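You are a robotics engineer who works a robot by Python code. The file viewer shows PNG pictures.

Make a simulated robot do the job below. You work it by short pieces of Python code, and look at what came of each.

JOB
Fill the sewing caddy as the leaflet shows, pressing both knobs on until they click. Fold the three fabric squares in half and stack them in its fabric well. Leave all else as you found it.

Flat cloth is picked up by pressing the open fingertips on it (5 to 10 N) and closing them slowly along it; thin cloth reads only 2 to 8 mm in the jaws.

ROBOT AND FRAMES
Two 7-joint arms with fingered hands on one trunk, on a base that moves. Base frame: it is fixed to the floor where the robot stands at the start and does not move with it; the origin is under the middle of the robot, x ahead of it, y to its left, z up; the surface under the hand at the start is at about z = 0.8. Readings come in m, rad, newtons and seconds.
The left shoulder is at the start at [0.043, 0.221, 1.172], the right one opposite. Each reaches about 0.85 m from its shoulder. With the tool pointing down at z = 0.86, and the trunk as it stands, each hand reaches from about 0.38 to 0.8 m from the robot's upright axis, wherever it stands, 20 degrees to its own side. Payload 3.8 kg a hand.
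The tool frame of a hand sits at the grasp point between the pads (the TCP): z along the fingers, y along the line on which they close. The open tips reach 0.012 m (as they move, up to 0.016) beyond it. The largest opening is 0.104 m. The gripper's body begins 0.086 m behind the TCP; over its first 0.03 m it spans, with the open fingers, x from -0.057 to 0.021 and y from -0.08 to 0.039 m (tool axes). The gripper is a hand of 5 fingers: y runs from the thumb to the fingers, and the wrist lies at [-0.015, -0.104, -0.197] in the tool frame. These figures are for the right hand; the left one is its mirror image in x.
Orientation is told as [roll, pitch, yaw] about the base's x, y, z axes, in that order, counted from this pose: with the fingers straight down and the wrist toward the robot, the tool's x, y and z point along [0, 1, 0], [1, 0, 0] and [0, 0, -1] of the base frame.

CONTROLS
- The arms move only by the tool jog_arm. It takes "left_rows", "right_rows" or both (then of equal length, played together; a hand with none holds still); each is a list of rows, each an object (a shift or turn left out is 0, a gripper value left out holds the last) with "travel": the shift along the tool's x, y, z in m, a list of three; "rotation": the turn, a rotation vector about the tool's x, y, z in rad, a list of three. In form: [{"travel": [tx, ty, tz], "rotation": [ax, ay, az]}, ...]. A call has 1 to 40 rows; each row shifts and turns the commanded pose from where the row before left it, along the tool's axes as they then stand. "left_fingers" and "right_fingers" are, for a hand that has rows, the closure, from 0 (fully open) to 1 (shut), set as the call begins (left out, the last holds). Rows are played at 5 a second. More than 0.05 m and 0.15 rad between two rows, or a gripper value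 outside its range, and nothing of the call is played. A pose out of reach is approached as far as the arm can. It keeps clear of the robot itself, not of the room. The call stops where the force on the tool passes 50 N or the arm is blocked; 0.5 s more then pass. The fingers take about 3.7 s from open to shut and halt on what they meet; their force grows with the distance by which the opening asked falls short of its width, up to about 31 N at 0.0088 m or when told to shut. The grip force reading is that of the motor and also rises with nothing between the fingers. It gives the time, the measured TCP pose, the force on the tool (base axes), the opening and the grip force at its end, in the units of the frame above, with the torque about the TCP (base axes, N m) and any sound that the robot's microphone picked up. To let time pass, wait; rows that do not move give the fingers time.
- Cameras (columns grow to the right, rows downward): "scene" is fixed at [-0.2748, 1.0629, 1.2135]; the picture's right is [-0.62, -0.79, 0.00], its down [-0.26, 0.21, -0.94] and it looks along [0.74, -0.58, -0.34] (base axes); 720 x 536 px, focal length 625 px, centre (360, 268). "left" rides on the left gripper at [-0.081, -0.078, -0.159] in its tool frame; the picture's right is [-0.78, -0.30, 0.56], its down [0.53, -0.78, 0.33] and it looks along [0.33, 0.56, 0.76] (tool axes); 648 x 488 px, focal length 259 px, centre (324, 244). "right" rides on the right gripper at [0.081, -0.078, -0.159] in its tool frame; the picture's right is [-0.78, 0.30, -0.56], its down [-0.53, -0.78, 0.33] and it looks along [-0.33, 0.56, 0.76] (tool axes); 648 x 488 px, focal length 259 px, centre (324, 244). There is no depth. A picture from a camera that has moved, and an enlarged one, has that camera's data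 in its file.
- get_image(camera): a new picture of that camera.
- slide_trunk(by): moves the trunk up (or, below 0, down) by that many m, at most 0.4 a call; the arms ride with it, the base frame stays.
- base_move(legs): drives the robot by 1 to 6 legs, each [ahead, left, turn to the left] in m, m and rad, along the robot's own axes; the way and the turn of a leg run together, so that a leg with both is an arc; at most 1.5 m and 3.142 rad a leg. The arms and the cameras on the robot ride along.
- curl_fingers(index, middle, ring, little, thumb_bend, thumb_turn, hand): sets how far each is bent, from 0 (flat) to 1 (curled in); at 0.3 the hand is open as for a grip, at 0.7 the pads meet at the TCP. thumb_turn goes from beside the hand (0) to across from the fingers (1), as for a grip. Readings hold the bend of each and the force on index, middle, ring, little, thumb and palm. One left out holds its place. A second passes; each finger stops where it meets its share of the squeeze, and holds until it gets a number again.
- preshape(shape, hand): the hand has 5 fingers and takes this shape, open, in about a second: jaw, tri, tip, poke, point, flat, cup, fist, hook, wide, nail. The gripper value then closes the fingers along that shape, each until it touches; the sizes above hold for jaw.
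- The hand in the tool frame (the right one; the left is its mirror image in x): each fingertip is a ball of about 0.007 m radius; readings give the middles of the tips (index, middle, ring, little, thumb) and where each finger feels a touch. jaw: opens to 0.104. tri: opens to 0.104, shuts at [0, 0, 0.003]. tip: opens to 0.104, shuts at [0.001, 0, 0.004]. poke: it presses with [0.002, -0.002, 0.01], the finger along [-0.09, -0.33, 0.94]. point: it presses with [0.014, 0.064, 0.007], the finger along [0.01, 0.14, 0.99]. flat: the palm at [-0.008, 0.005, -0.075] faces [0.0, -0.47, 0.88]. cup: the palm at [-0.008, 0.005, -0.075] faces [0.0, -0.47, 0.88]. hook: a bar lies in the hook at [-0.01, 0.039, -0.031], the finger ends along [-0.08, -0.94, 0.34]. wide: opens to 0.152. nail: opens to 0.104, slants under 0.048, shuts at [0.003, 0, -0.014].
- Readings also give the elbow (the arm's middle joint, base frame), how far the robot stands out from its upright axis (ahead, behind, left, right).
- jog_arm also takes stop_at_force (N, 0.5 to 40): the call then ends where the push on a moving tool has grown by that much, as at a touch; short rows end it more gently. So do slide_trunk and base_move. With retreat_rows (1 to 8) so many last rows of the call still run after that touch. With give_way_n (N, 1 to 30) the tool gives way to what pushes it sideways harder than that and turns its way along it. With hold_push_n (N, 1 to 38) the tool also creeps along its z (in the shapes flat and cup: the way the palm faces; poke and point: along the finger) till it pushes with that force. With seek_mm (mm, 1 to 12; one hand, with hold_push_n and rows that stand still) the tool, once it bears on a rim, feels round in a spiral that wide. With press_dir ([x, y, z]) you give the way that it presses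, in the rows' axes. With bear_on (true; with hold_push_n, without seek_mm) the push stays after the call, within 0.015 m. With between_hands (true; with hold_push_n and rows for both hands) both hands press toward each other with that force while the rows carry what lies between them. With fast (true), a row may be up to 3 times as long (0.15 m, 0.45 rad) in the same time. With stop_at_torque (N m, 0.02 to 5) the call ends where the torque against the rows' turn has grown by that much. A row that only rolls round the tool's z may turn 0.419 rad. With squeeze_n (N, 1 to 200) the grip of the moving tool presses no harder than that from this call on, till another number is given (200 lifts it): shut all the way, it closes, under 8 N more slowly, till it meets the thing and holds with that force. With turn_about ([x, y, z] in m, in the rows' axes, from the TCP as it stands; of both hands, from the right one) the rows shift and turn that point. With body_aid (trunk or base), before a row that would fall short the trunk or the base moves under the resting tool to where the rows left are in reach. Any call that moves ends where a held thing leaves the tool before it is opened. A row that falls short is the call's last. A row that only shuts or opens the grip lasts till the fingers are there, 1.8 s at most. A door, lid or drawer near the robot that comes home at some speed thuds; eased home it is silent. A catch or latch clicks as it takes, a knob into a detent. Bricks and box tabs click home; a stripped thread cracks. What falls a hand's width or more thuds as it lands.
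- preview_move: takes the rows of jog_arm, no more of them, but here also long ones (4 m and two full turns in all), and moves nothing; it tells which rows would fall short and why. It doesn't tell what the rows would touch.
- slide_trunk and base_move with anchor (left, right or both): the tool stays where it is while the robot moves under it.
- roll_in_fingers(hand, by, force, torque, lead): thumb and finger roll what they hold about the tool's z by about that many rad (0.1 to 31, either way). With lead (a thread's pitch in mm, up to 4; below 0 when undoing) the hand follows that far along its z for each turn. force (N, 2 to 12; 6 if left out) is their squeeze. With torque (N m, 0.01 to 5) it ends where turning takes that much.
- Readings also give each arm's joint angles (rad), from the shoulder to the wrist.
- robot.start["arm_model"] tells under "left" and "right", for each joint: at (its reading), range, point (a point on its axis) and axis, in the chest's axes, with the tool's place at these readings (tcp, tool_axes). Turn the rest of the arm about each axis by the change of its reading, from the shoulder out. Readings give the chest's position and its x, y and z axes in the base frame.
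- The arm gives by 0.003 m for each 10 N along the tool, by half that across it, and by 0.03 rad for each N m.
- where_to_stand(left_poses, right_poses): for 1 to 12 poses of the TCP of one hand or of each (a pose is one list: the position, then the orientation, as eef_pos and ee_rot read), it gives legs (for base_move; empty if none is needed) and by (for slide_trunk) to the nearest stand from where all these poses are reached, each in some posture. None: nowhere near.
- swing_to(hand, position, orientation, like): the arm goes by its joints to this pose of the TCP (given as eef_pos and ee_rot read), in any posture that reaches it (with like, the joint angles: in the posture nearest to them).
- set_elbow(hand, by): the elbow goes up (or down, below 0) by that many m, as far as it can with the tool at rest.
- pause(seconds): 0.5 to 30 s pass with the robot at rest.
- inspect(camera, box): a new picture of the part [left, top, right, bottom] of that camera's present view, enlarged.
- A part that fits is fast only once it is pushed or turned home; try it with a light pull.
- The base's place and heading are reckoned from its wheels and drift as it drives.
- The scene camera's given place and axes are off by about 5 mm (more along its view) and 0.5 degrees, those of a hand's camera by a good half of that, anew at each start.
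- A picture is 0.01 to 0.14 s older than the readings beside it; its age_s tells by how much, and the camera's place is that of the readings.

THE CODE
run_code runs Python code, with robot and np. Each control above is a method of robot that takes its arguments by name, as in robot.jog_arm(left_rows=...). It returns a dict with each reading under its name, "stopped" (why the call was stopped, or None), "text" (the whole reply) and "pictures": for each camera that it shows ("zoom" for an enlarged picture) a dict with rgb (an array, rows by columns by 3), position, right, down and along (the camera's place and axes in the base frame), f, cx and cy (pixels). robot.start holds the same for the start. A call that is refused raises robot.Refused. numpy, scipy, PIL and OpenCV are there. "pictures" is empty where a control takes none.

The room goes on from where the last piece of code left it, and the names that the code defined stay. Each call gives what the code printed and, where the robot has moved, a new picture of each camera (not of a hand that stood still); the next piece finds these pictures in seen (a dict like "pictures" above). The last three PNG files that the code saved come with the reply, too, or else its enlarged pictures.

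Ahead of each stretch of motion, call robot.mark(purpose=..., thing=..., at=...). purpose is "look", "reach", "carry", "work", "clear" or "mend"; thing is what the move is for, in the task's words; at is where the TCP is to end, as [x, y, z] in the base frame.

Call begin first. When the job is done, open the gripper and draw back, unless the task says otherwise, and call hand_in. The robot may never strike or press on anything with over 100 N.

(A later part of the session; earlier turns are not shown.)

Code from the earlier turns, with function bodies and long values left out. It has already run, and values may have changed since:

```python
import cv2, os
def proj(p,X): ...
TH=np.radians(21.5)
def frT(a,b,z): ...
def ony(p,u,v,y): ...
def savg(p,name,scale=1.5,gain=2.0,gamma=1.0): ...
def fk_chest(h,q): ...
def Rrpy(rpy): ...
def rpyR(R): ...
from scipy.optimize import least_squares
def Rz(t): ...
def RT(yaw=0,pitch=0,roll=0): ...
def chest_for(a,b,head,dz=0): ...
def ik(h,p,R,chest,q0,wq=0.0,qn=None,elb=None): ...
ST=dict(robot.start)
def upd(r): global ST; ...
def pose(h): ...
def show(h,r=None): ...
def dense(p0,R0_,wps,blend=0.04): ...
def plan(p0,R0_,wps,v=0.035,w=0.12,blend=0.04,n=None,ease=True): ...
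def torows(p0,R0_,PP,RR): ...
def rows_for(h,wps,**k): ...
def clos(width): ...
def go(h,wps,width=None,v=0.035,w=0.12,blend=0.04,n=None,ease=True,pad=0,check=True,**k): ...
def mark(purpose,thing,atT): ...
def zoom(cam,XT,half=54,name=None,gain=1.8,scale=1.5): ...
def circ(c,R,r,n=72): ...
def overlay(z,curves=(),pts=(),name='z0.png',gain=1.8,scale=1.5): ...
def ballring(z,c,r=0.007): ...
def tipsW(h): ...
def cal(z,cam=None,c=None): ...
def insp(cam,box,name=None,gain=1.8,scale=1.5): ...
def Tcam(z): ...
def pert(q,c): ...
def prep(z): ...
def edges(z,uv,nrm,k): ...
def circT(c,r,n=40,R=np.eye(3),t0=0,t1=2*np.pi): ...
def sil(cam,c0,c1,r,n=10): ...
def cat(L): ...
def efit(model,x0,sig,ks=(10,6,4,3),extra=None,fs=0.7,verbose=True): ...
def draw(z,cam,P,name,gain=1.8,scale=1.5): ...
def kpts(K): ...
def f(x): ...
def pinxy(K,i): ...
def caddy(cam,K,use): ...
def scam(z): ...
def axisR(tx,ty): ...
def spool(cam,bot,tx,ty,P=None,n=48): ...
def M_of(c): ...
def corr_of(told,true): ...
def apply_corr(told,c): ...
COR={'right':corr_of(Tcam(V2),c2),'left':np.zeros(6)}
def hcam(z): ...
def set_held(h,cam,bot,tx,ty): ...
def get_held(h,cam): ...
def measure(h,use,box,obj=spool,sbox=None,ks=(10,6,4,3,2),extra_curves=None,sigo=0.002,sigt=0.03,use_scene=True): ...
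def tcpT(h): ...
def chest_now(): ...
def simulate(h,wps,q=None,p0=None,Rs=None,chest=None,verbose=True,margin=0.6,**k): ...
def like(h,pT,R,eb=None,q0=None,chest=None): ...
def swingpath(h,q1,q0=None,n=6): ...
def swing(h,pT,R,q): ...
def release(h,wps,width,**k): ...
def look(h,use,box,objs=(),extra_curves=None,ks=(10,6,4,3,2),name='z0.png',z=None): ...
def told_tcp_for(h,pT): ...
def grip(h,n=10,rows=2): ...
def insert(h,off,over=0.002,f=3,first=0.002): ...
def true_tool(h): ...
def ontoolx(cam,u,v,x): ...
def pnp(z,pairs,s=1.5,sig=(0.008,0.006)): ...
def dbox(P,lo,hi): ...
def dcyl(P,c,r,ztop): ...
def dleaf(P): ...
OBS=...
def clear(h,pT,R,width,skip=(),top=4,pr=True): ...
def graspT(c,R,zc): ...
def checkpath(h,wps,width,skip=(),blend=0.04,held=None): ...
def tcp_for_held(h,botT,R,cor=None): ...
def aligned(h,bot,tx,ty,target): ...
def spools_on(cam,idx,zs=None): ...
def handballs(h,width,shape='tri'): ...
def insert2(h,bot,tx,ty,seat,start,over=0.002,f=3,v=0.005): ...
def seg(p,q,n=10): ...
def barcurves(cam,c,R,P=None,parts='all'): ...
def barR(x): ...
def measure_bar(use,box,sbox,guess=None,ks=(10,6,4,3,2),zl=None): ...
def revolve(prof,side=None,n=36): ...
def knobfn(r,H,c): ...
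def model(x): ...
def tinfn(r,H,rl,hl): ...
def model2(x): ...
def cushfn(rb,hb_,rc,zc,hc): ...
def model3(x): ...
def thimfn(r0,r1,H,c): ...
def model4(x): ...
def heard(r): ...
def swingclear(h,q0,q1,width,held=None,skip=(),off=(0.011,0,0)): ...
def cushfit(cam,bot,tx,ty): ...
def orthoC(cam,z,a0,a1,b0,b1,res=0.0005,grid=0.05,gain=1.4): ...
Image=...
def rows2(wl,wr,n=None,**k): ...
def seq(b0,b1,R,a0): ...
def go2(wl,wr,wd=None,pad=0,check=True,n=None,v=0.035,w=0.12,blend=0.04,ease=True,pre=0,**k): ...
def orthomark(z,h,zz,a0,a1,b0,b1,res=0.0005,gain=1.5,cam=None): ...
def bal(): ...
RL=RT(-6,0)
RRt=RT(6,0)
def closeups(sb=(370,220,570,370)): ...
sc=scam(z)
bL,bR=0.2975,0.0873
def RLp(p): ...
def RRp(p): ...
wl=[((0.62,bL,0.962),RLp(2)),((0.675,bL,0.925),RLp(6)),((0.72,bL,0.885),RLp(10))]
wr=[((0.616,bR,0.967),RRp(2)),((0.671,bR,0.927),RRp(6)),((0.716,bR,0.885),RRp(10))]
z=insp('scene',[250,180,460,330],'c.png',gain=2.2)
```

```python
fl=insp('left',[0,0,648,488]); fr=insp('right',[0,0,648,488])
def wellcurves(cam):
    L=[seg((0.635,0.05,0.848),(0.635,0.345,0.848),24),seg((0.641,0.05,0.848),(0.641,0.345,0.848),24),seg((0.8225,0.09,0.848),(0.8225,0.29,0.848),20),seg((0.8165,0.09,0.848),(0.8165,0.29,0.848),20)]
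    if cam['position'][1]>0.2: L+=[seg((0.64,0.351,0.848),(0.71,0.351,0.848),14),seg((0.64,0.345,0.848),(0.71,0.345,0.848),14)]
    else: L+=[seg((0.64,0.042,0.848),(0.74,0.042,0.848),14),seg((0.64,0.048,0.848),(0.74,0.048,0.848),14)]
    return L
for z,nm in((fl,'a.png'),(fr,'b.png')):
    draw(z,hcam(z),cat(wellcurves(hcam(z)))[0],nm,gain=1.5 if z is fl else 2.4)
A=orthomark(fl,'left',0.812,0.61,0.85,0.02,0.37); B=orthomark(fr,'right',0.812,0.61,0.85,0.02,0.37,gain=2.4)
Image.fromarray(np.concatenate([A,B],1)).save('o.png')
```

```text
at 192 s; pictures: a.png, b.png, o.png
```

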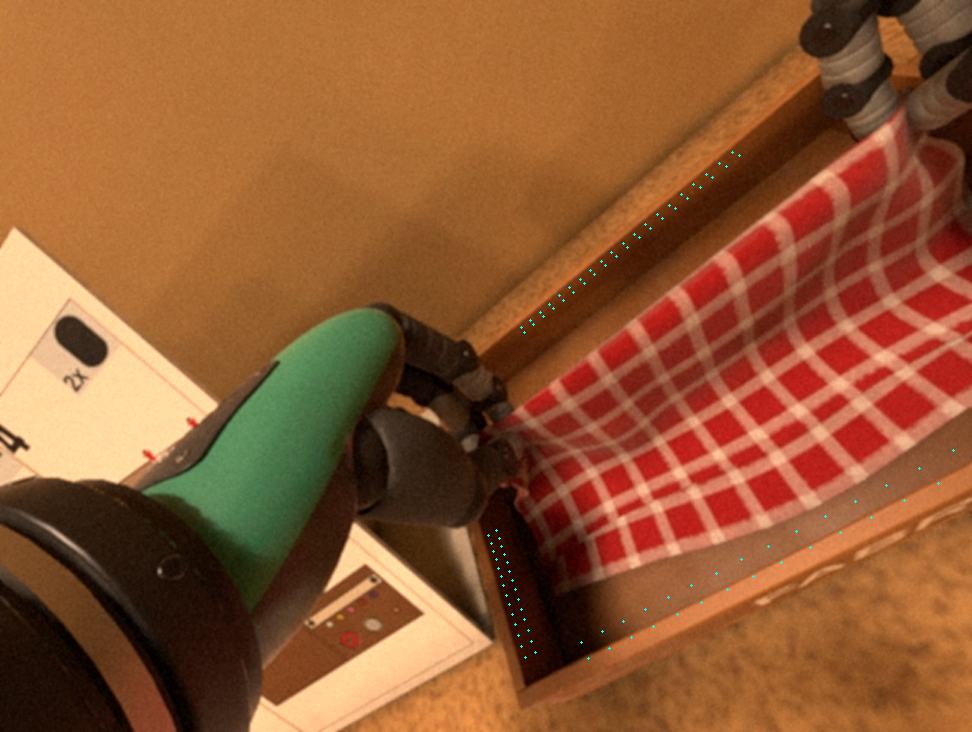

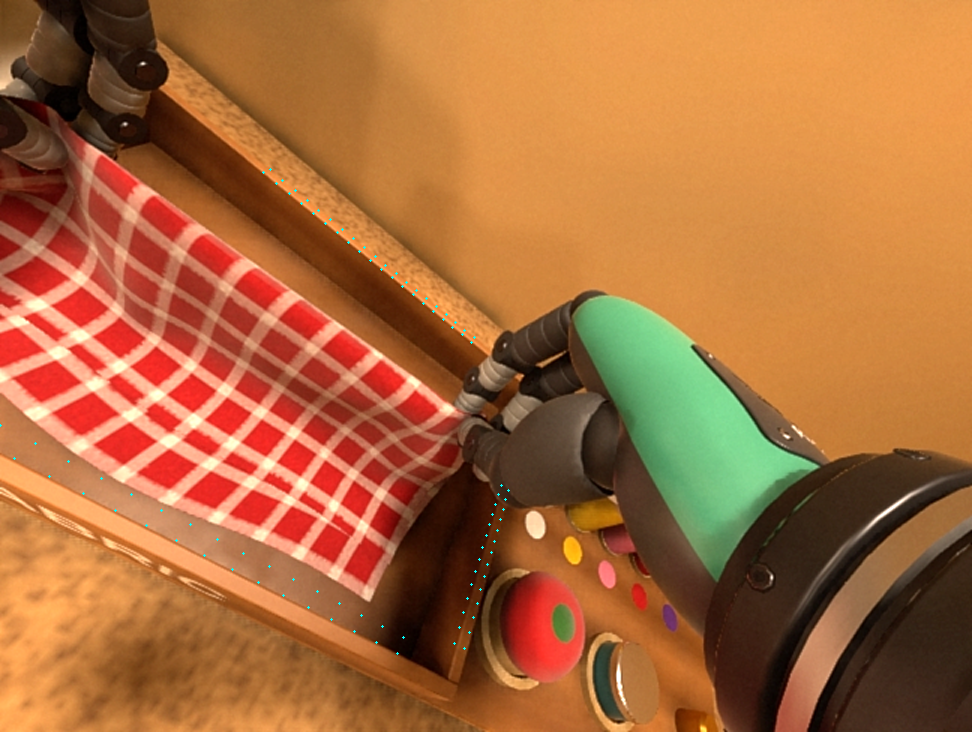

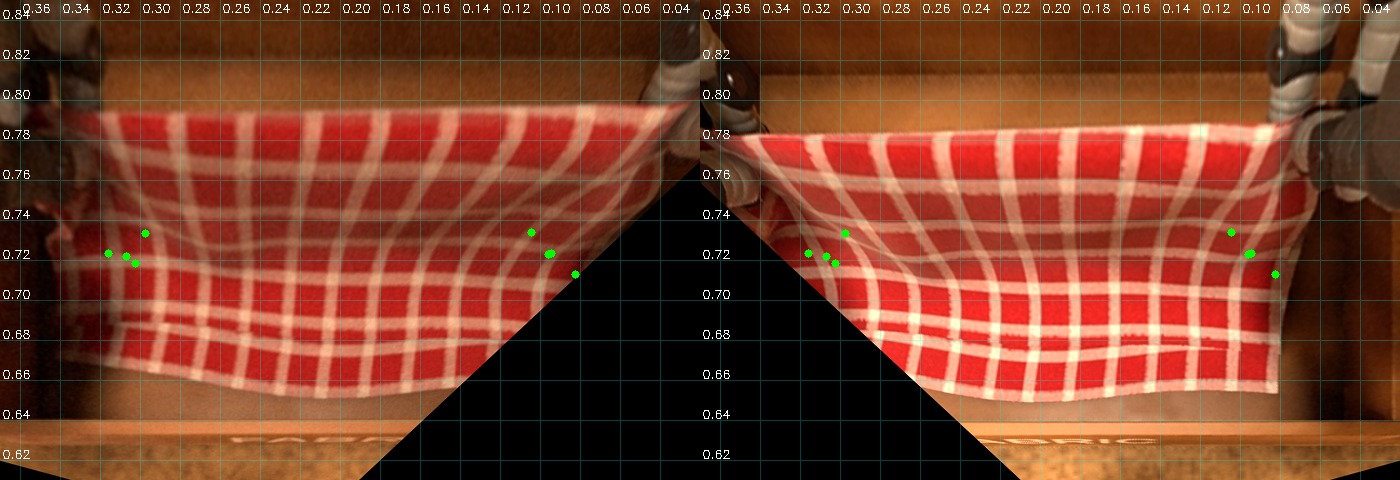

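```python
def fitwell(z,h,x0=None,ks=(8,5,3,2),name=None):
    c0=hcam(z); x0=np.zeros(6) if x0 is None else np.array(x0,float)
    xc=efit(lambda x:[(z,pert(c0,x),*cat(wellcurves(c0)))],x0,[0.004]*3+[0.004]*3,ks=ks)
    cam=pert(c0,xc); COR[h]=corr_of(Tcam(z),cam); print(h,'true-told',(true_tool(h)[0]-tcpT(h)).round(4),'true',true_tool(h)[0].round(4))
    if name: draw(z,cam,cat(wellcurves(c0))[0],name,gain=1.5 if h=='left' else 2.4)
    return cam
cl=pnp(fl,[((0.635,0.351,0.848),517,697),((0.641,0.345,0.848),526,684),((0.8165,0.048,0.848),880,32)][:2],sig=(0.008,0.004))
print(true_tool('left')[0]-tcpT('left'))
zl2=insp('left',[300,380,460,488],'c.png',gain=2.0)
cr=pnp(fr,[((0.635,0.042,0.848),456,699),((0.641,0.048,0.848),449,682)]+[(tuple(X),u,v) for X,u,v in []],sig=(0.008,0.004))
print(true_tool('right')[0]-tcpT('right'))
draw(fl,cl,cat(wellcurves(cl))[0],'a.png',gain=1.5); draw(fr,cr,cat(wellcurves(cr))[0],'b.png',gain=2.4)
```

```text
pnp res 3.8 [ 0.0032 -0.0079  0.0165  0.     -0.0004  0.0009]
[ 0.0032 -0.0078  0.0165]
pnp res 2.4 [ 0.0124  0.0143  0.0076  0.0005 -0.0007 -0.0001]
[0.0125 0.0144 0.0076]
at 192 s; pictures: c.png, a.png, b.png
```

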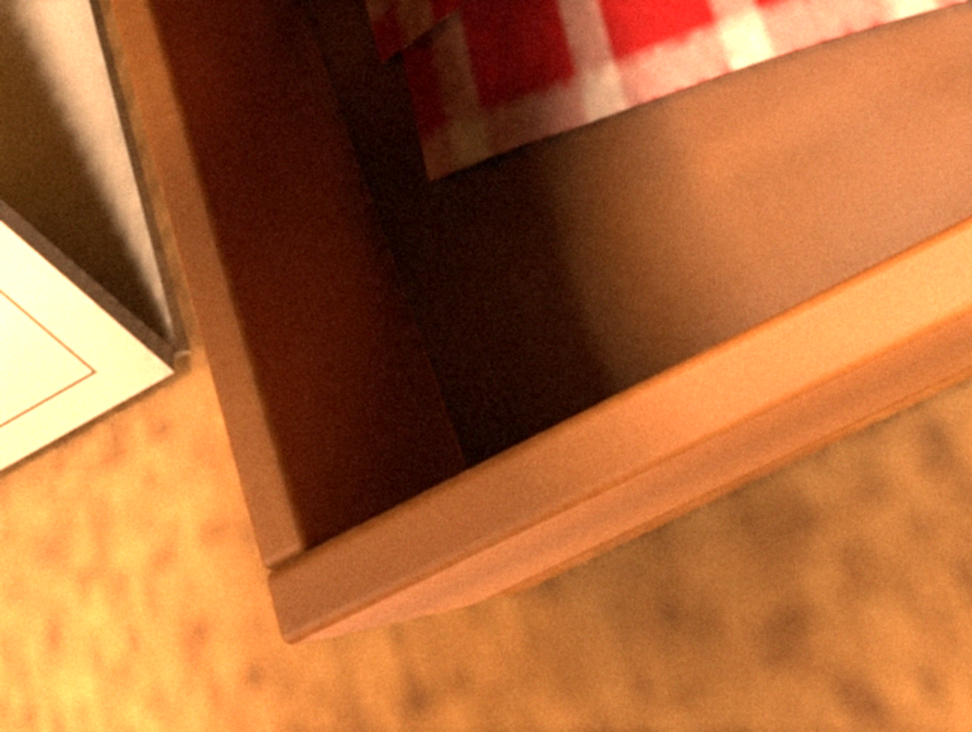

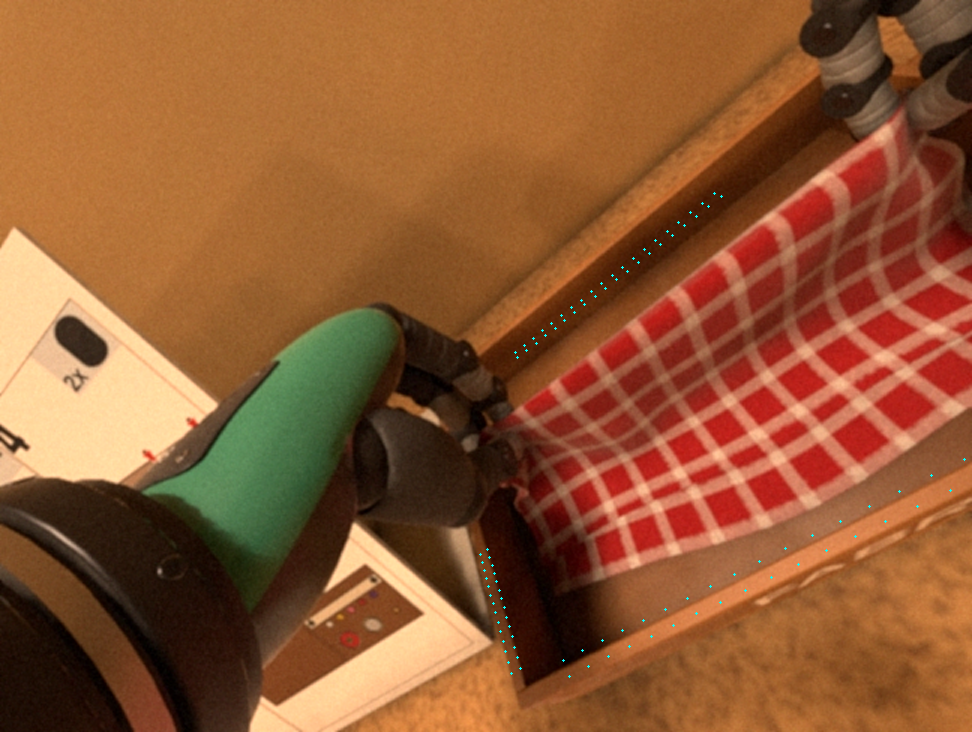

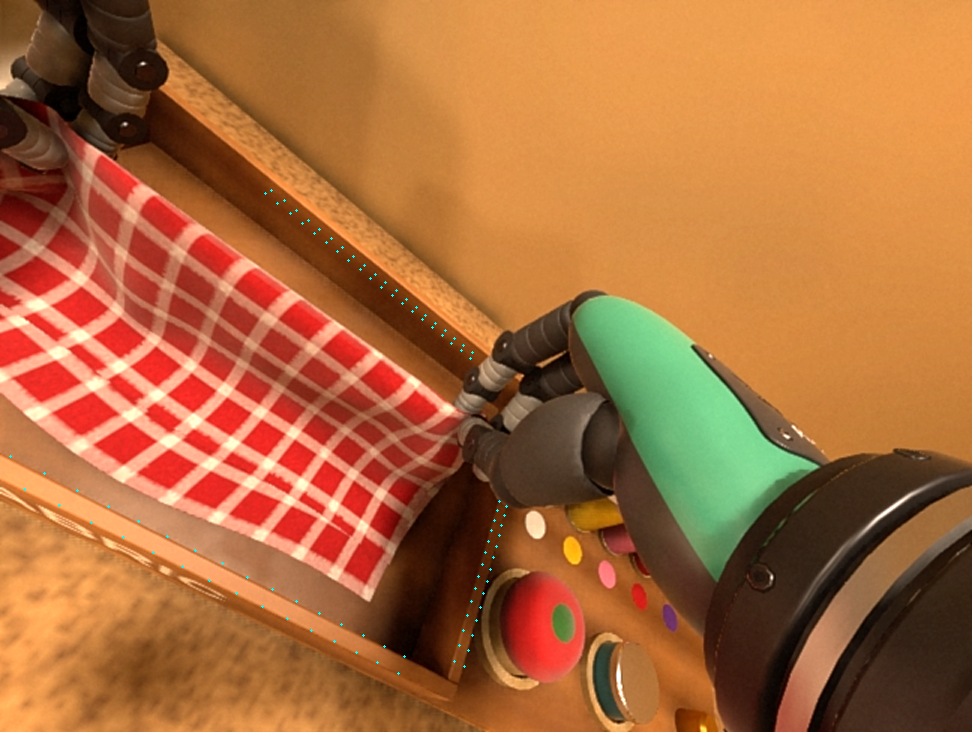

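```python
COR0={'right':np.array([0.0088,0.0072,0.0008,0.0007,0.0066,0.0004]),'left':np.array([0.0043,0.0072,0.0039,0.0114,0.0117,-0.0009])}
def pnl(z,pts,lines,s=1.5,sig=(0.01,0.004)):
    c0=Tcam(z)
    def f(x):
        c=pert(c0,x); o=[proj(c,np.array(X))*s-[u,v] for X,u,v in pts]
        for (P,Q),uvs in lines:
            p=proj(c,np.array(P))*s; q=proj(c,np.array(Q))*s; n=np.array([q[1]-p[1],p[0]-q[0]]); n/=np.linalg.norm(n)
            o.append(np.array([(np.array(uv)-p)@n for uv in uvs]))
        return np.r_[np.concatenate(o),x[:3]/sig[0],x[3:]/sig[1]]
    r=least_squares(f,np.zeros(6),x_scale=0.001); h=z['cam']; COR[h]=corr_of(c0,pert(c0,r.x)); print('res',r.fun[:-6].round(1),'true-told',(true_tool(h)[0]-tcpT(h)).round(4)); return pert(c0,r.x)
FI=((0.641,0.1,0.848),(0.641,0.3,0.848)); BI=((0.8165,0.1,0.848),(0.8165,0.3,0.848)); BO=((0.8225,0.1,0.848),(0.8225,0.3,0.848)); BF=((0.8165,0.1,0.807),(0.8165,0.3,0.807))
LI=((0.65,0.345,0.848),(0.8,0.345,0.848)); RI=((0.65,0.048,0.848),(0.8,0.048,0.848))
cl=pnl(fl,[((0.641,0.345,0.848),526,684),((0.635,0.351,0.848),520,706)],[(FI,[(970,466)]),(BI,[(480,357),(810,84)]),(LI,[(478,520)])])
cr=pnl(fr,[((0.641,0.048,0.848),449,682),((0.8165,0.345,0.848),160,88)][:1],[(FI,[(2,455)]),(BI,[(162,90),(480,352)]),(RI,[(497,510)])])
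cl=fitwell(fl,'left',ks=(4,3,2),name='a.png'); cr=fitwell(fr,'right',ks=(4,3,2),name='b.png')
```

```text
res [-0.2 -0.3 -0.7  1.8  1.1  0.8 -1.   1.9] true-told [ 0.0089  0.0109 -0.013 ]
res [-0.3  0.   0.1 -0.6  0.7  0.3] true-told [ 0.0153  0.0059 -0.0062]
edge fit: n 94 median 0.67 inliers 0.6
left true-told [ 0.0098  0.0105 -0.0137] true [0.729  0.3087 0.8714]
edge fit: n 91 median 0.34 inliers 0.71
right true-told [ 0.0156  0.004  -0.0073] true [0.7311 0.0909 0.8771]
at 192 s; pictures: a.png, b.png
```

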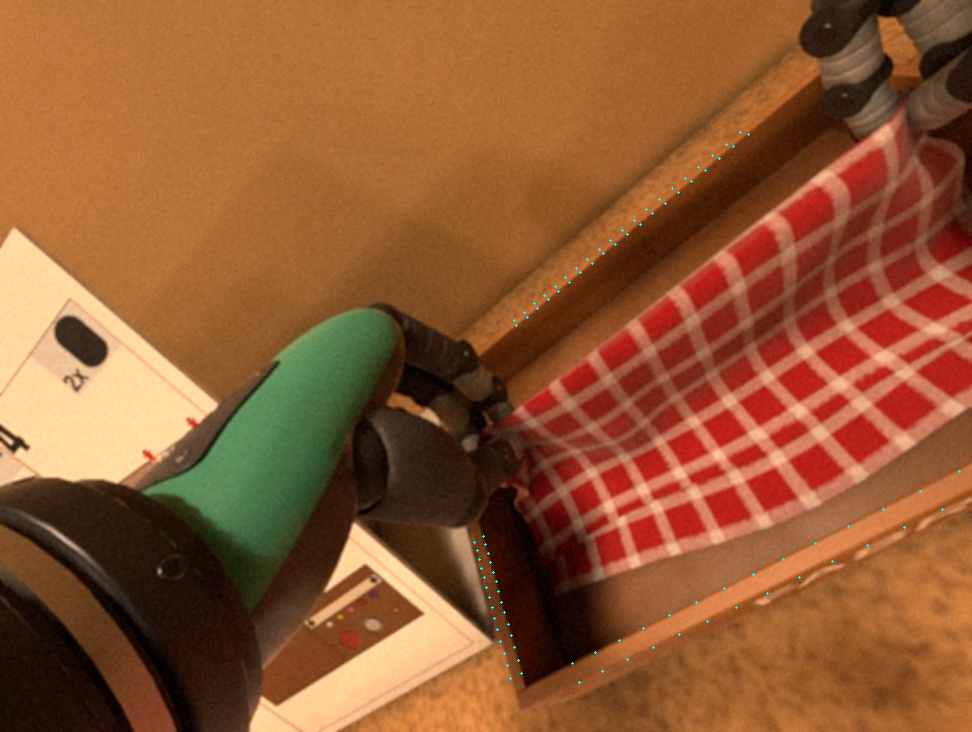

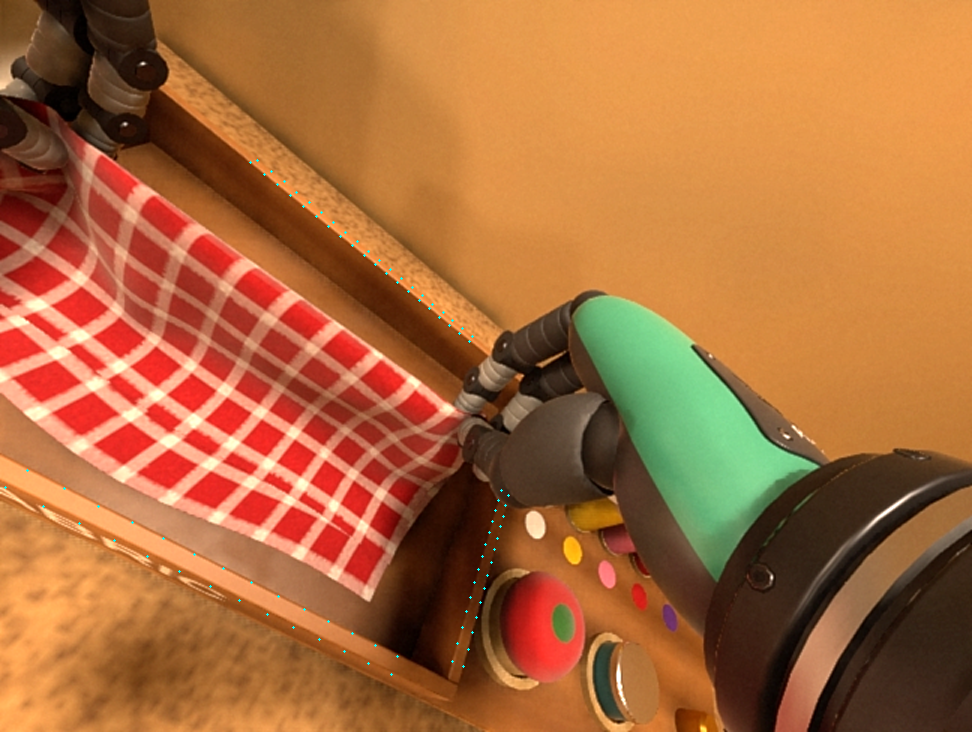

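```python
z=insp('scene',[260,200,400,310]); sc=scam(z)
P=[]
for h in('left','right'):
    p,R=true_tool(h)
    for i in(0,1,4): P.append(p+R@np.array(ST[h+'_fingertips'][i]))
a=cv2.resize(np.clip(z['rgb'].astype(float)*2.2,0,255).astype(np.uint8),None,fx=1.5,fy=1.5,interpolation=cv2.INTER_CUBIC)
for q in P:
    uv=proj(sc,q)*1.5; d=(q-sc['position'])@sc['along']; cv2.circle(a,(int(uv[0]),int(uv[1])),int(1.5*sc['f']*0.007/d),(0,255,0),1)
for q in cat([seg(*FI,20),seg(*BI,20),seg(*LI,20),seg(*RI,20)])[0]:
    uv=proj(sc,q)*1.5; cv2.circle(a,(int(uv[0]),int(uv[1])),1,(0,255,255),-1)
Image.fromarray(a).save('c.png')
A=orthomark(fl,'left',0.810,0.61,0.85,0.02,0.37); B=orthomark(fr,'right',0.810,0.61,0.85,0.02,0.37,gain=2.4)
Image.fromarray(np.concatenate([A,B],1)).save('o.png')
```

```text
at 192 s; pictures: c.png, o.png
```

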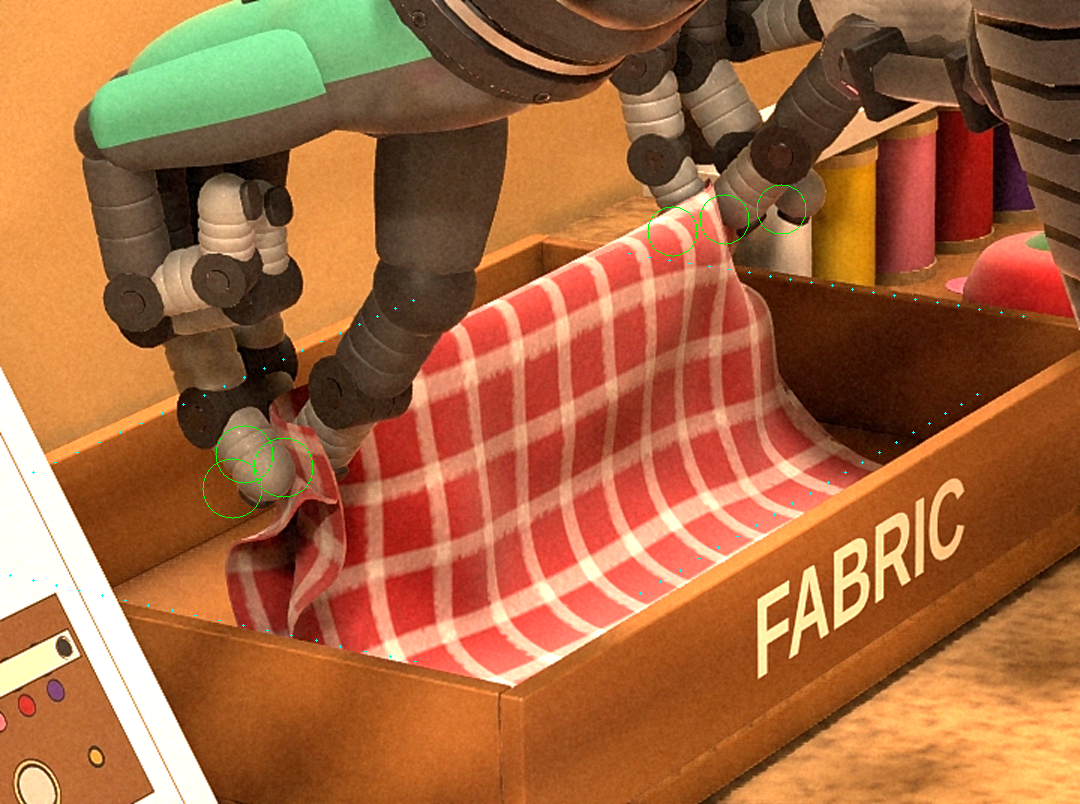

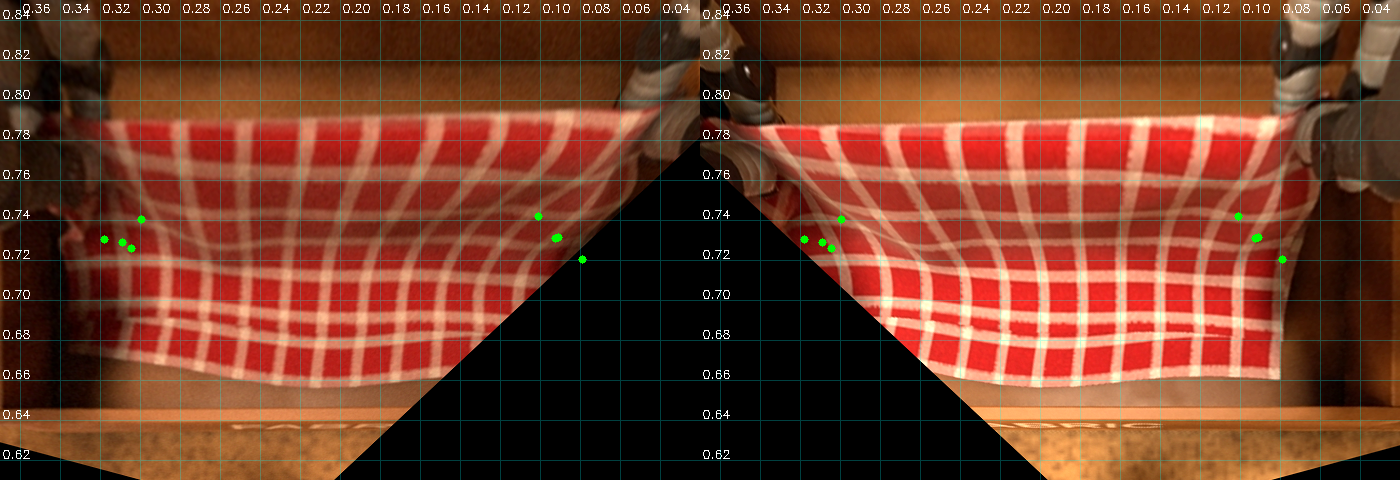

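```python
AF=0.6355
def wellcurves(cam):
    L=[seg((AF-0.006,0.05,0.848),(AF-0.006,0.345,0.848),24),seg((AF,0.05,0.848),(AF,0.345,0.848),24),seg((0.8225,0.09,0.848),(0.8225,0.29,0.848),20),seg((0.8165,0.09,0.848),(0.8165,0.29,0.848),20)]
    if cam['position'][1]>0.2: L+=[seg((0.64,0.351,0.848),(0.71,0.351,0.848),14),seg((0.64,0.345,0.848),(0.71,0.345,0.848),14)]
    else: L+=[seg((0.64,0.042,0.848),(0.74,0.042,0.848),14),seg((0.64,0.048,0.848),(0.74,0.048,0.848),14)]
    return L
FI=((AF,0.1,0.848),(AF,0.3,0.848))
cl=pnl(fl,[((AF,0.345,0.848),526,684),((AF-0.006,0.351,0.848),520,706)],[(FI,[(970,466)]),(BI,[(480,357),(810,84)]),(LI,[(478,520)])])
cr=pnl(fr,[((AF,0.048,0.848),449,682)],[(FI,[(2,455)]),(BI,[(162,90),(480,352)]),(RI,[(497,510)])])
print(list(OBS.keys()))
for pit in(10,20,28):
  for wd in(0.004,0.025):
    for h,R,b in(('left',RLp(pit),0.305),('right',RRp(pit),0.093)):
        P,rad=handballs(h,wd); Q=np.array([0.778,b,0.829])+P@(Rz(-TH)@R).T
        d={k:round(float((f(Q)-rad).min()),4) for k,f in OBS.items()}
        print(pit,wd,h,sorted(d.items(),key=lambda kv:kv[1])[:4])
```

```text
res [-0.3  0.  -0.5  1.4  1.   0.8 -0.9  1.8] true-told [ 0.0028  0.0076 -0.0078]
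res [-0.3  0.   0.1 -0.5  0.7  0.3] true-told [ 0.0091  0.0093 -0.0007]
['back wall', 'side wall', 'well back', 'well right', 'well left', 'well front', 'postL', 'postR', 'leaflet', 'thimble', 'wh', 'yel', 'red', 'pink', 'pur', 'bar', 'tin', 'cush']
10 0.004 left [('well back', 0.0034), ('well left', 0.0173), ('leaflet', 0.0197), ('well front', 0.0819)]
10 0.004 right [('well back', 0.0034), ('bar', 0.0099), ('well right', 0.0206), ('wh', 0.0472)]
10 0.025 left [('well back', -0.0028), ('well left', 0.0173), ('leaflet', 0.0197), ('well front', 0.0819)]
10 0.025 right [('well back', -0.0028), ('bar', 0.0099), ('well right', 0.0206), ('wh', 0.0472)]
20 0.004 left [('well back', 0.0091), ('well left', 0.0183), ('leaflet', 0.0197), ('well front', 0.0584)]
20 0.004 right [('well back', 0.0091), ('bar', 0.0095), ('well right', 0.0214), ('wh', 0.0456)]
20 0.025 left [('well back', 0.0023), ('well left', 0.0183), ('leaflet', 0.0197), ('well front', 0.0584)]
20 0.025 right [('well back', 0.0023), ('bar', 0.0095), ('well right', 0.0214), ('wh', 0.0456)]
28 0.004 left [('well back', 0.0129), ('well left', 0.0178), ('leaflet', 0.02), ('well front', 0.0391)]
28 0.004 right [('bar', 0.0087), ('well back', 0.0129), ('well right', 0.0206), ('well front', 0.0391)]
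28 0.025 left [('well back', 0.006), ('well left', 0.0178), ('leaflet', 0.02), ('well front', 0.0391)]
28 0.025 right [('well back', 0.006), ('bar', 0.0087), ('well right', 0.0206), ('well front', 0.0391)]
at 192 s; pictures: none, as the robot has not moved
```

```python
def T2(h,p): return tuple(told_tcp_for(h,p))
bLt,bRt=0.3055,0.0955
wl=[(T2('left',(0.755,bLt,0.856)),RLp(16)),(T2('left',(0.777,bLt,0.829)),RLp(20))]
wr=[(T2('right',(0.755,bRt,0.857)),RRp(16)),(T2('right',(0.777,bRt,0.829)),RRp(20))]
checkpath('left',wl,0.005); checkpath('right',wr,0.005)
r=go2(wl,wr,v=0.015,blend=0.02)
zl=insp('left',[150,0,648,488],'a.png',gain=1.5); zr=insp('right',[0,0,500,488],'b.png',gain=2.2); z=insp('scene',[240,190,420,330],'c.png',gain=2.2)
```

```text
path clearance [('well back', 0.0097, [0.774, 0.298, 0.837]), ('well left', 0.018, [0.774, 0.298, 0.837]), ('leaflet', 0.0194, [0.774, 0.298, 0.837]), ('well front', 0.0581, [0.774, 0.298, 0.837])]
path clearance [('well back', 0.0097, [0.768, 0.086, 0.83]), ('bar', 0.0118, [0.768, 0.086, 0.83]), ('well right', 0.0228, [0.768, 0.086, 0.83]), ('wh', 0.0478, [0.768, 0.086, 0.83])]
left t 194.2 T [0.7747 0.2984 0.8371] rpy [  0.3 -20.2  -6.1] w 0.0042 grip 18.3 F [-0.1 -1.3  0.6] ff [0.0, 0.1, 0.0, 0.1, 0.0, 0.0] elbow [0.359 0.532 1.051] q [ 1.14  0.64 -1.33  1.41  0.29 -0.73  1.12] stopped: None
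right t 194.2 T [0.7679 0.0862 0.8307] rpy [ -0.1 -20.1   6.3] w 0.0004 grip 17.6 F [0.4 0.7 0.5] ff [0.0, 0.0, 0.1, 0.1, 0.1, 0.1] elbow [ 0.332 -0.131  0.966] q [ 0.8   0.31 -0.8   1.37  0.06 -0.86  0.74] stopped: None
[]
at 194 s; pictures: scene, right, left, a.png, b.png, c.png
```

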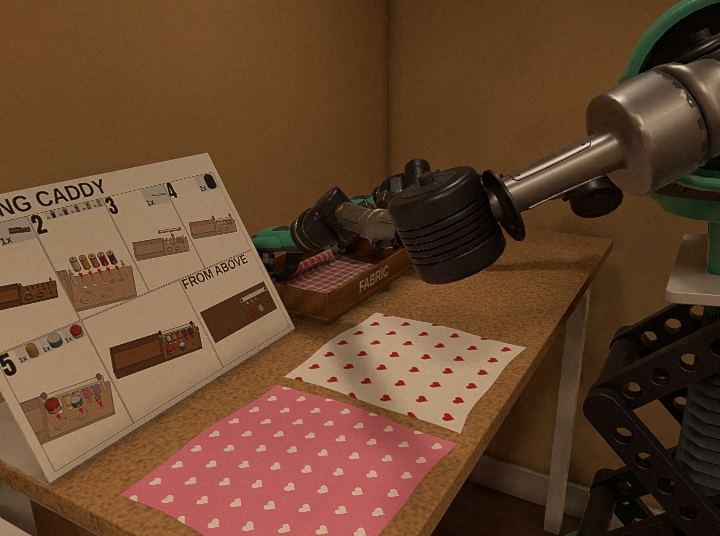

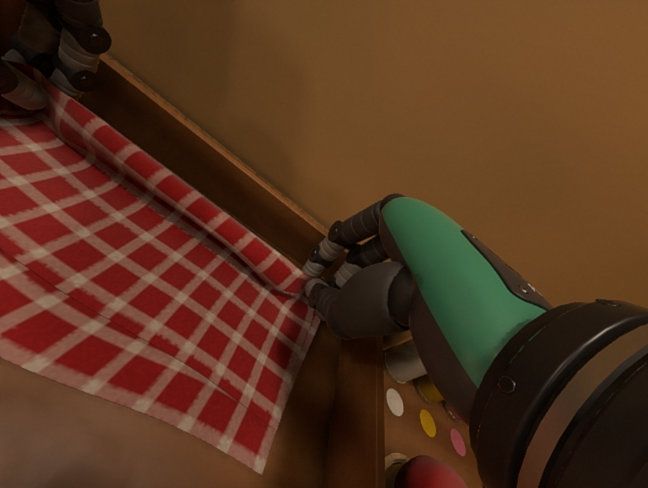

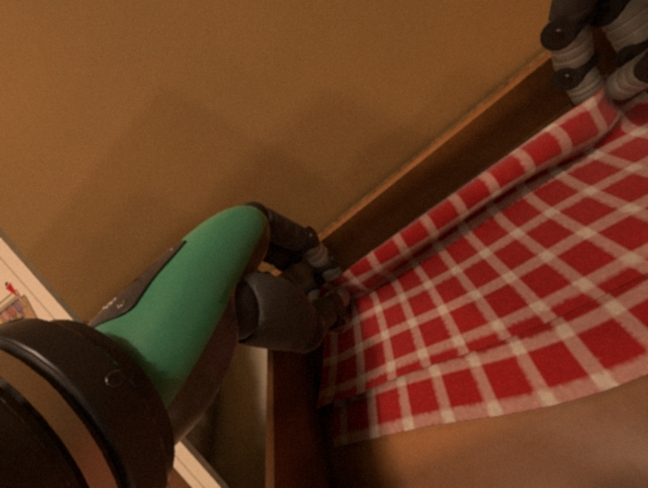

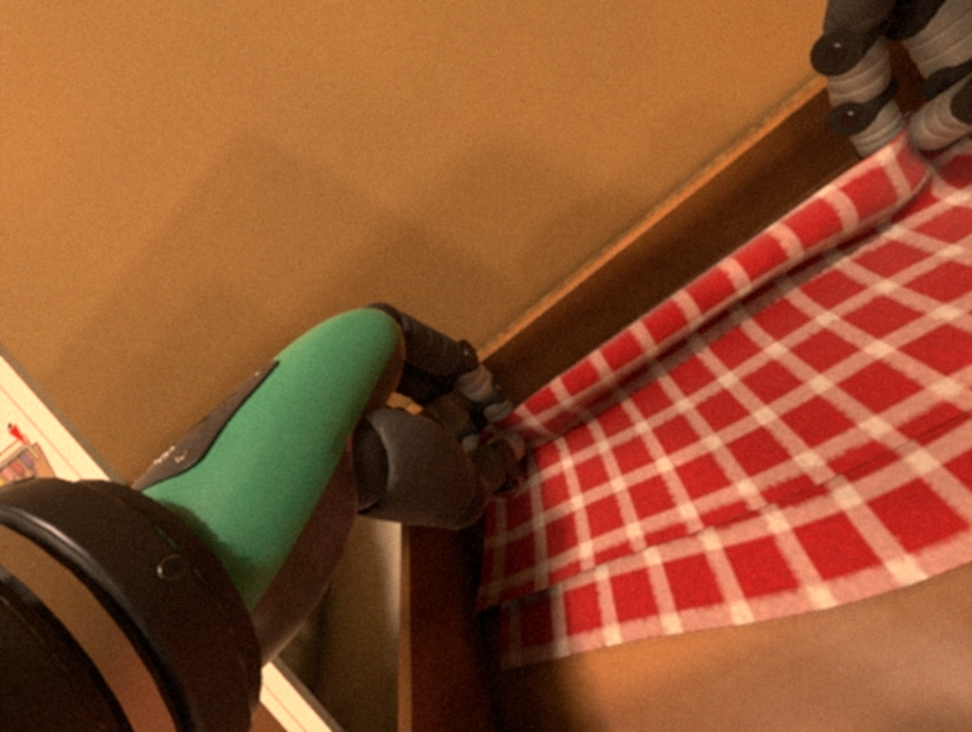

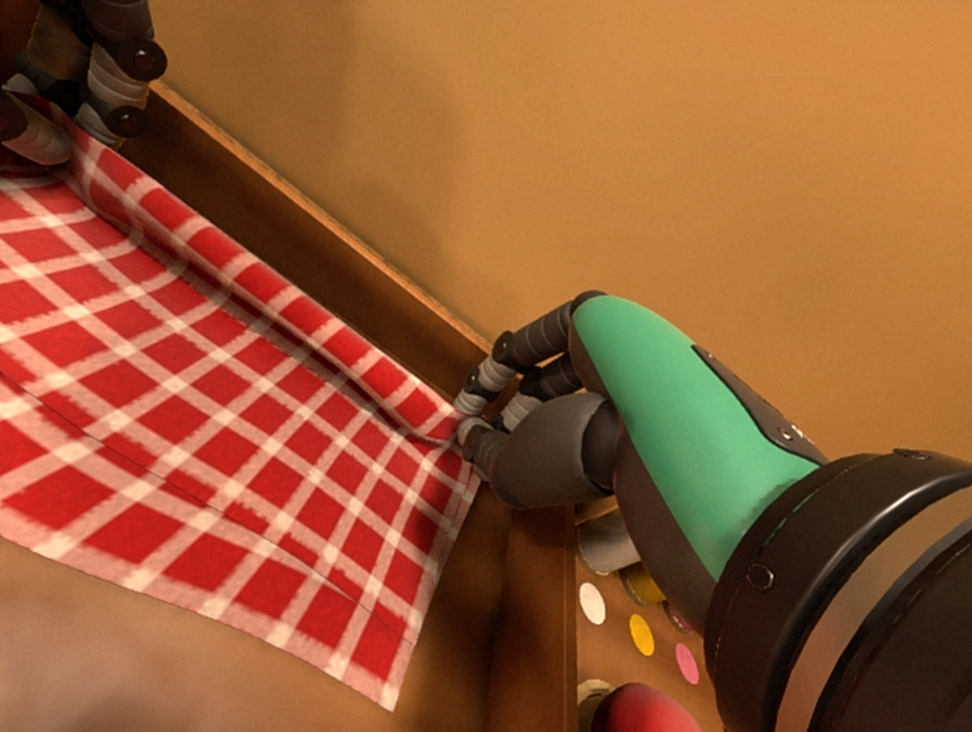

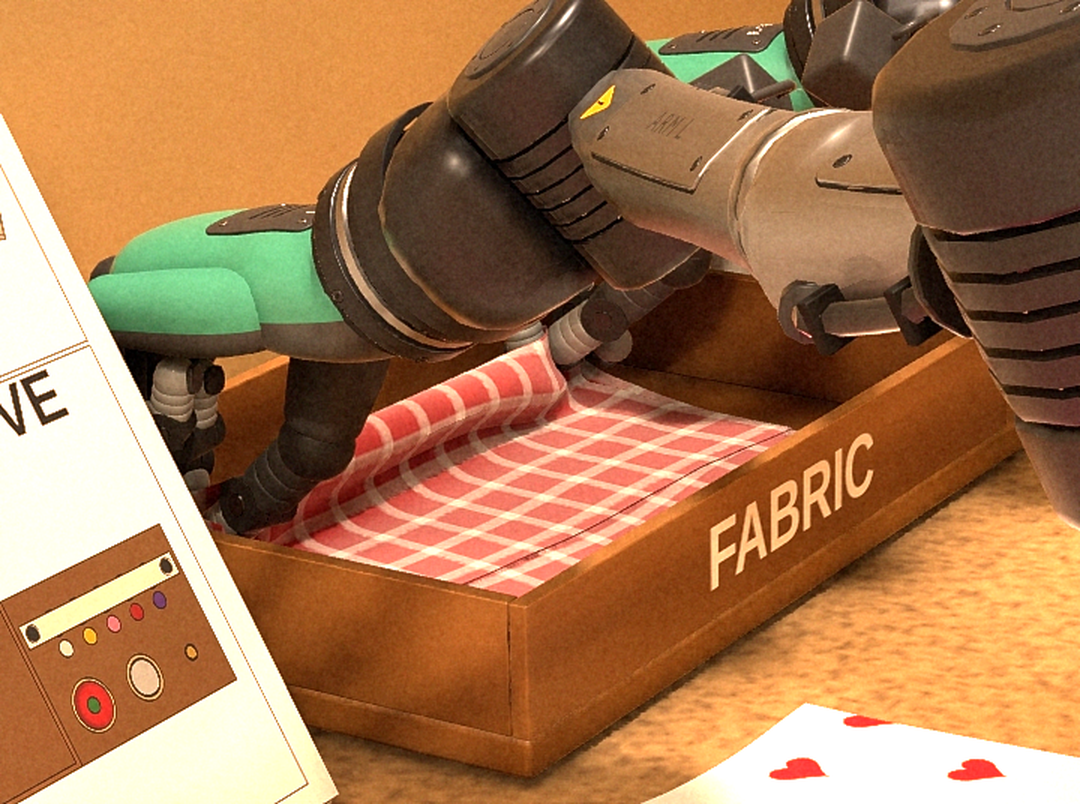

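```python
fl=insp('left',[0,0,648,488]); fr=insp('right',[0,0,648,488])
A=orthomark(fl,'left',0.810,0.61,0.85,0.02,0.37,gain=2); B=orthomark(fr,'right',0.810,0.61,0.85,0.02,0.37,gain=2.6)
Image.fromarray(np.concatenate([A,B],1)).save('o.png')
zr=insp('right',[0,30,160,150],'b.png',gain=3.5); zl=insp('left',[508,20,648,150],'a.png',gain=2.2)
print(true_tool('left')[0],true_tool('right')[0])
```

```text
[0.7775 0.306  0.8292] [0.777  0.0956 0.83  ]
at 194 s; pictures: o.png, b.png, a.png
```

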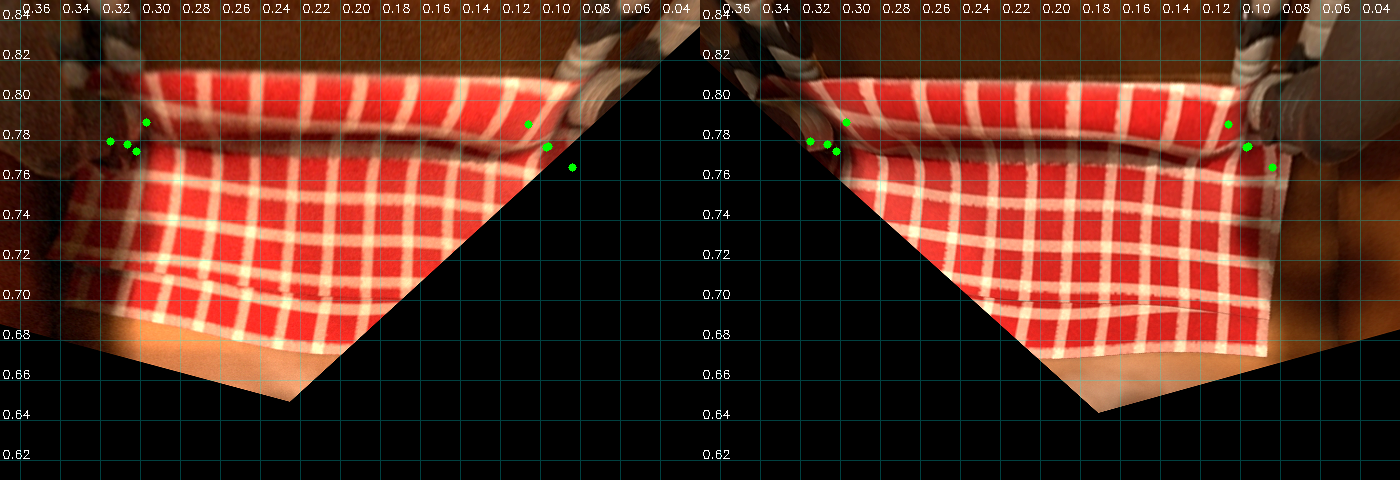

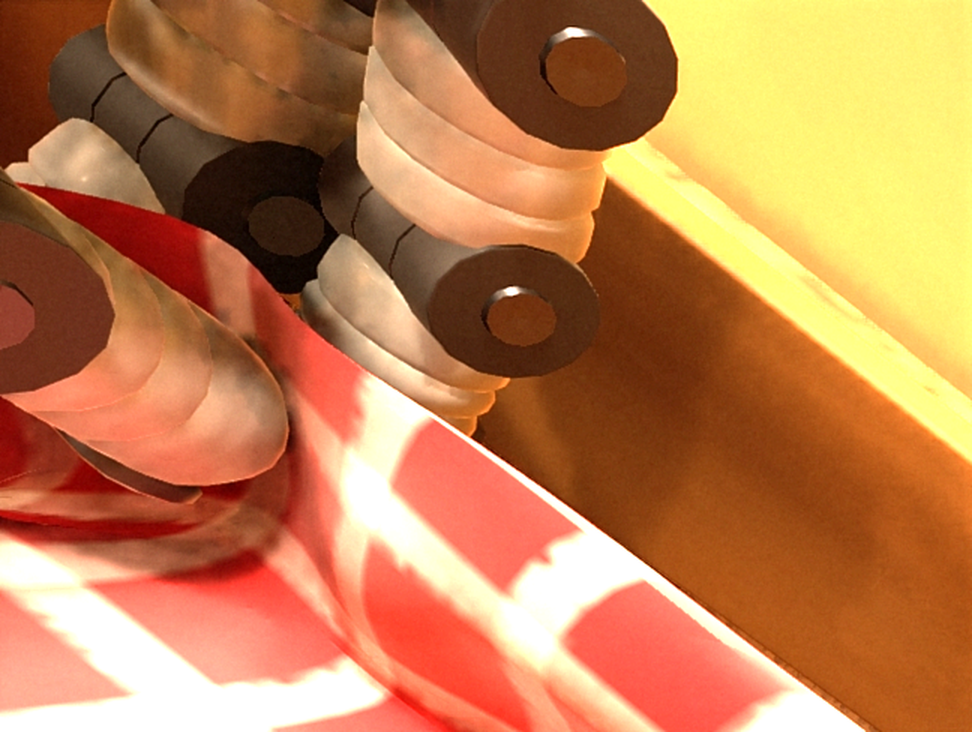

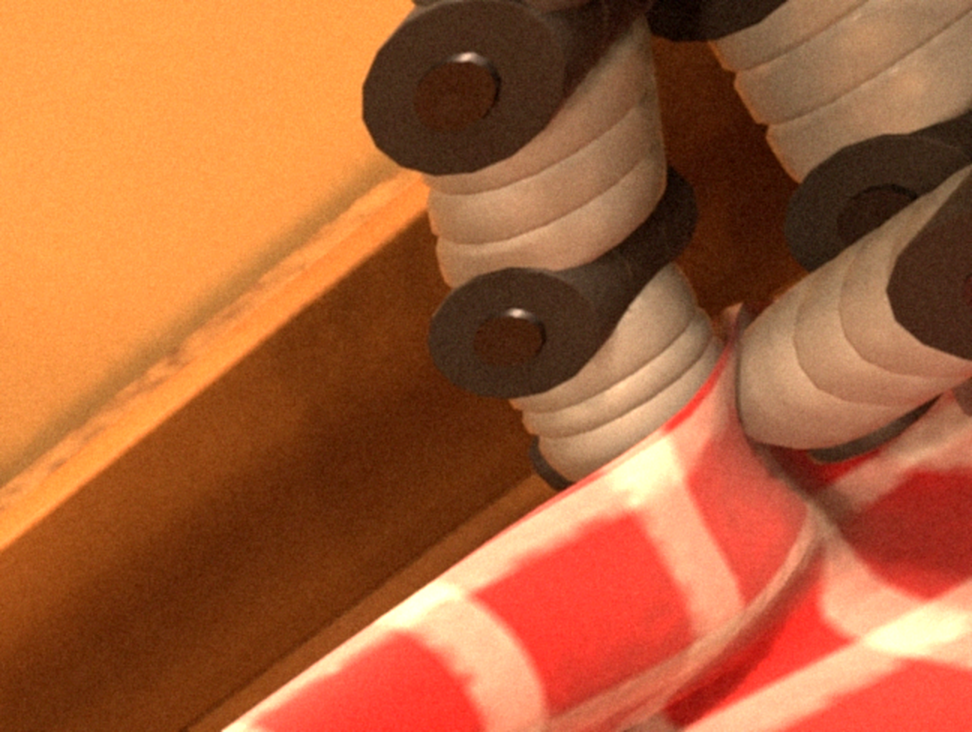

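```python
PL=tcpT('left'); PR=tcpT('right')
def outpath(P,Rf): return [((P[0]+0.002,P[1],P[2]+0.02),Rf(20)),((P[0]+0.004,P[1],P[2]+0.045),Rf(20)),((P[0]-0.05,P[1],P[2]+0.11),Rf(12))]
wl=outpath(PL,RLp); wr=outpath(PR,RRp)
checkpath('left',wl,0.025,blend=0.015); checkpath('right',wr,0.025,blend=0.015)
mark('clear','checked fabric square',(0.72,0.19,0.945))
r=go2(wl,wr,wd=0.024,pre=4,v=0.018,blend=0.015)
fl=insp('left',[0,0,648,488]); fr=insp('right',[0,0,648,488])
A=orthomark(fl,'left',0.812,0.61,0.85,0.02,0.37,gain=2); B=orthomark(fr,'right',0.812,0.61,0.85,0.02,0.37,gain=2.6)
Image.fromarray(np.concatenate([A,B],1)).save('o.png')
z=insp('scene',[240,200,420,330],'c.png',gain=2.2)
```

```text
path clearance [('postL', -0.0029, [0.764, 0.298, 0.899]), ('well back', 0.0036, [0.775, 0.298, 0.841]), ('leaflet', 0.0195, [0.775, 0.298, 0.841]), ('well left', 0.0214, [0.775, 0.298, 0.841])]
path clearance [('postR', -0.0075, [0.77, 0.086, 0.858]), ('well back', 0.0044, [0.768, 0.086, 0.835]), ('bar', 0.0142, [0.768, 0.086, 0.835]), ('well right', 0.0268, [0.768, 0.086, 0.835])]
left t 197.9 T [0.7252 0.2986 0.9476] rpy [ -0.2 -11.9  -5.7] w 0.0251 grip 0.0 F [ 0.1 -0.5  0.2] ff [0.0, 0.1, 0.1, 0.0, 0.0, 0.1] elbow [0.356 0.565 1.103] q [ 1.33  0.78 -1.28  1.71  0.67 -1.07  0.94] stopped: None
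right t 197.9 T [0.7176 0.0865 0.9403] rpy [  0.1 -12.4   5.7] w 0.0239 grip 0.0 F [-0.3 -0.1  0.2] ff [0.0, 0.0, 0.0, 0.0, 0.0, 0.0] elbow [ 0.348 -0.15   0.991] q [ 0.89  0.37 -0.73  1.68  0.28 -1.32  0.66] stopped: None
[]
at 198 s; pictures: scene, right, left, o.png, c.png
```

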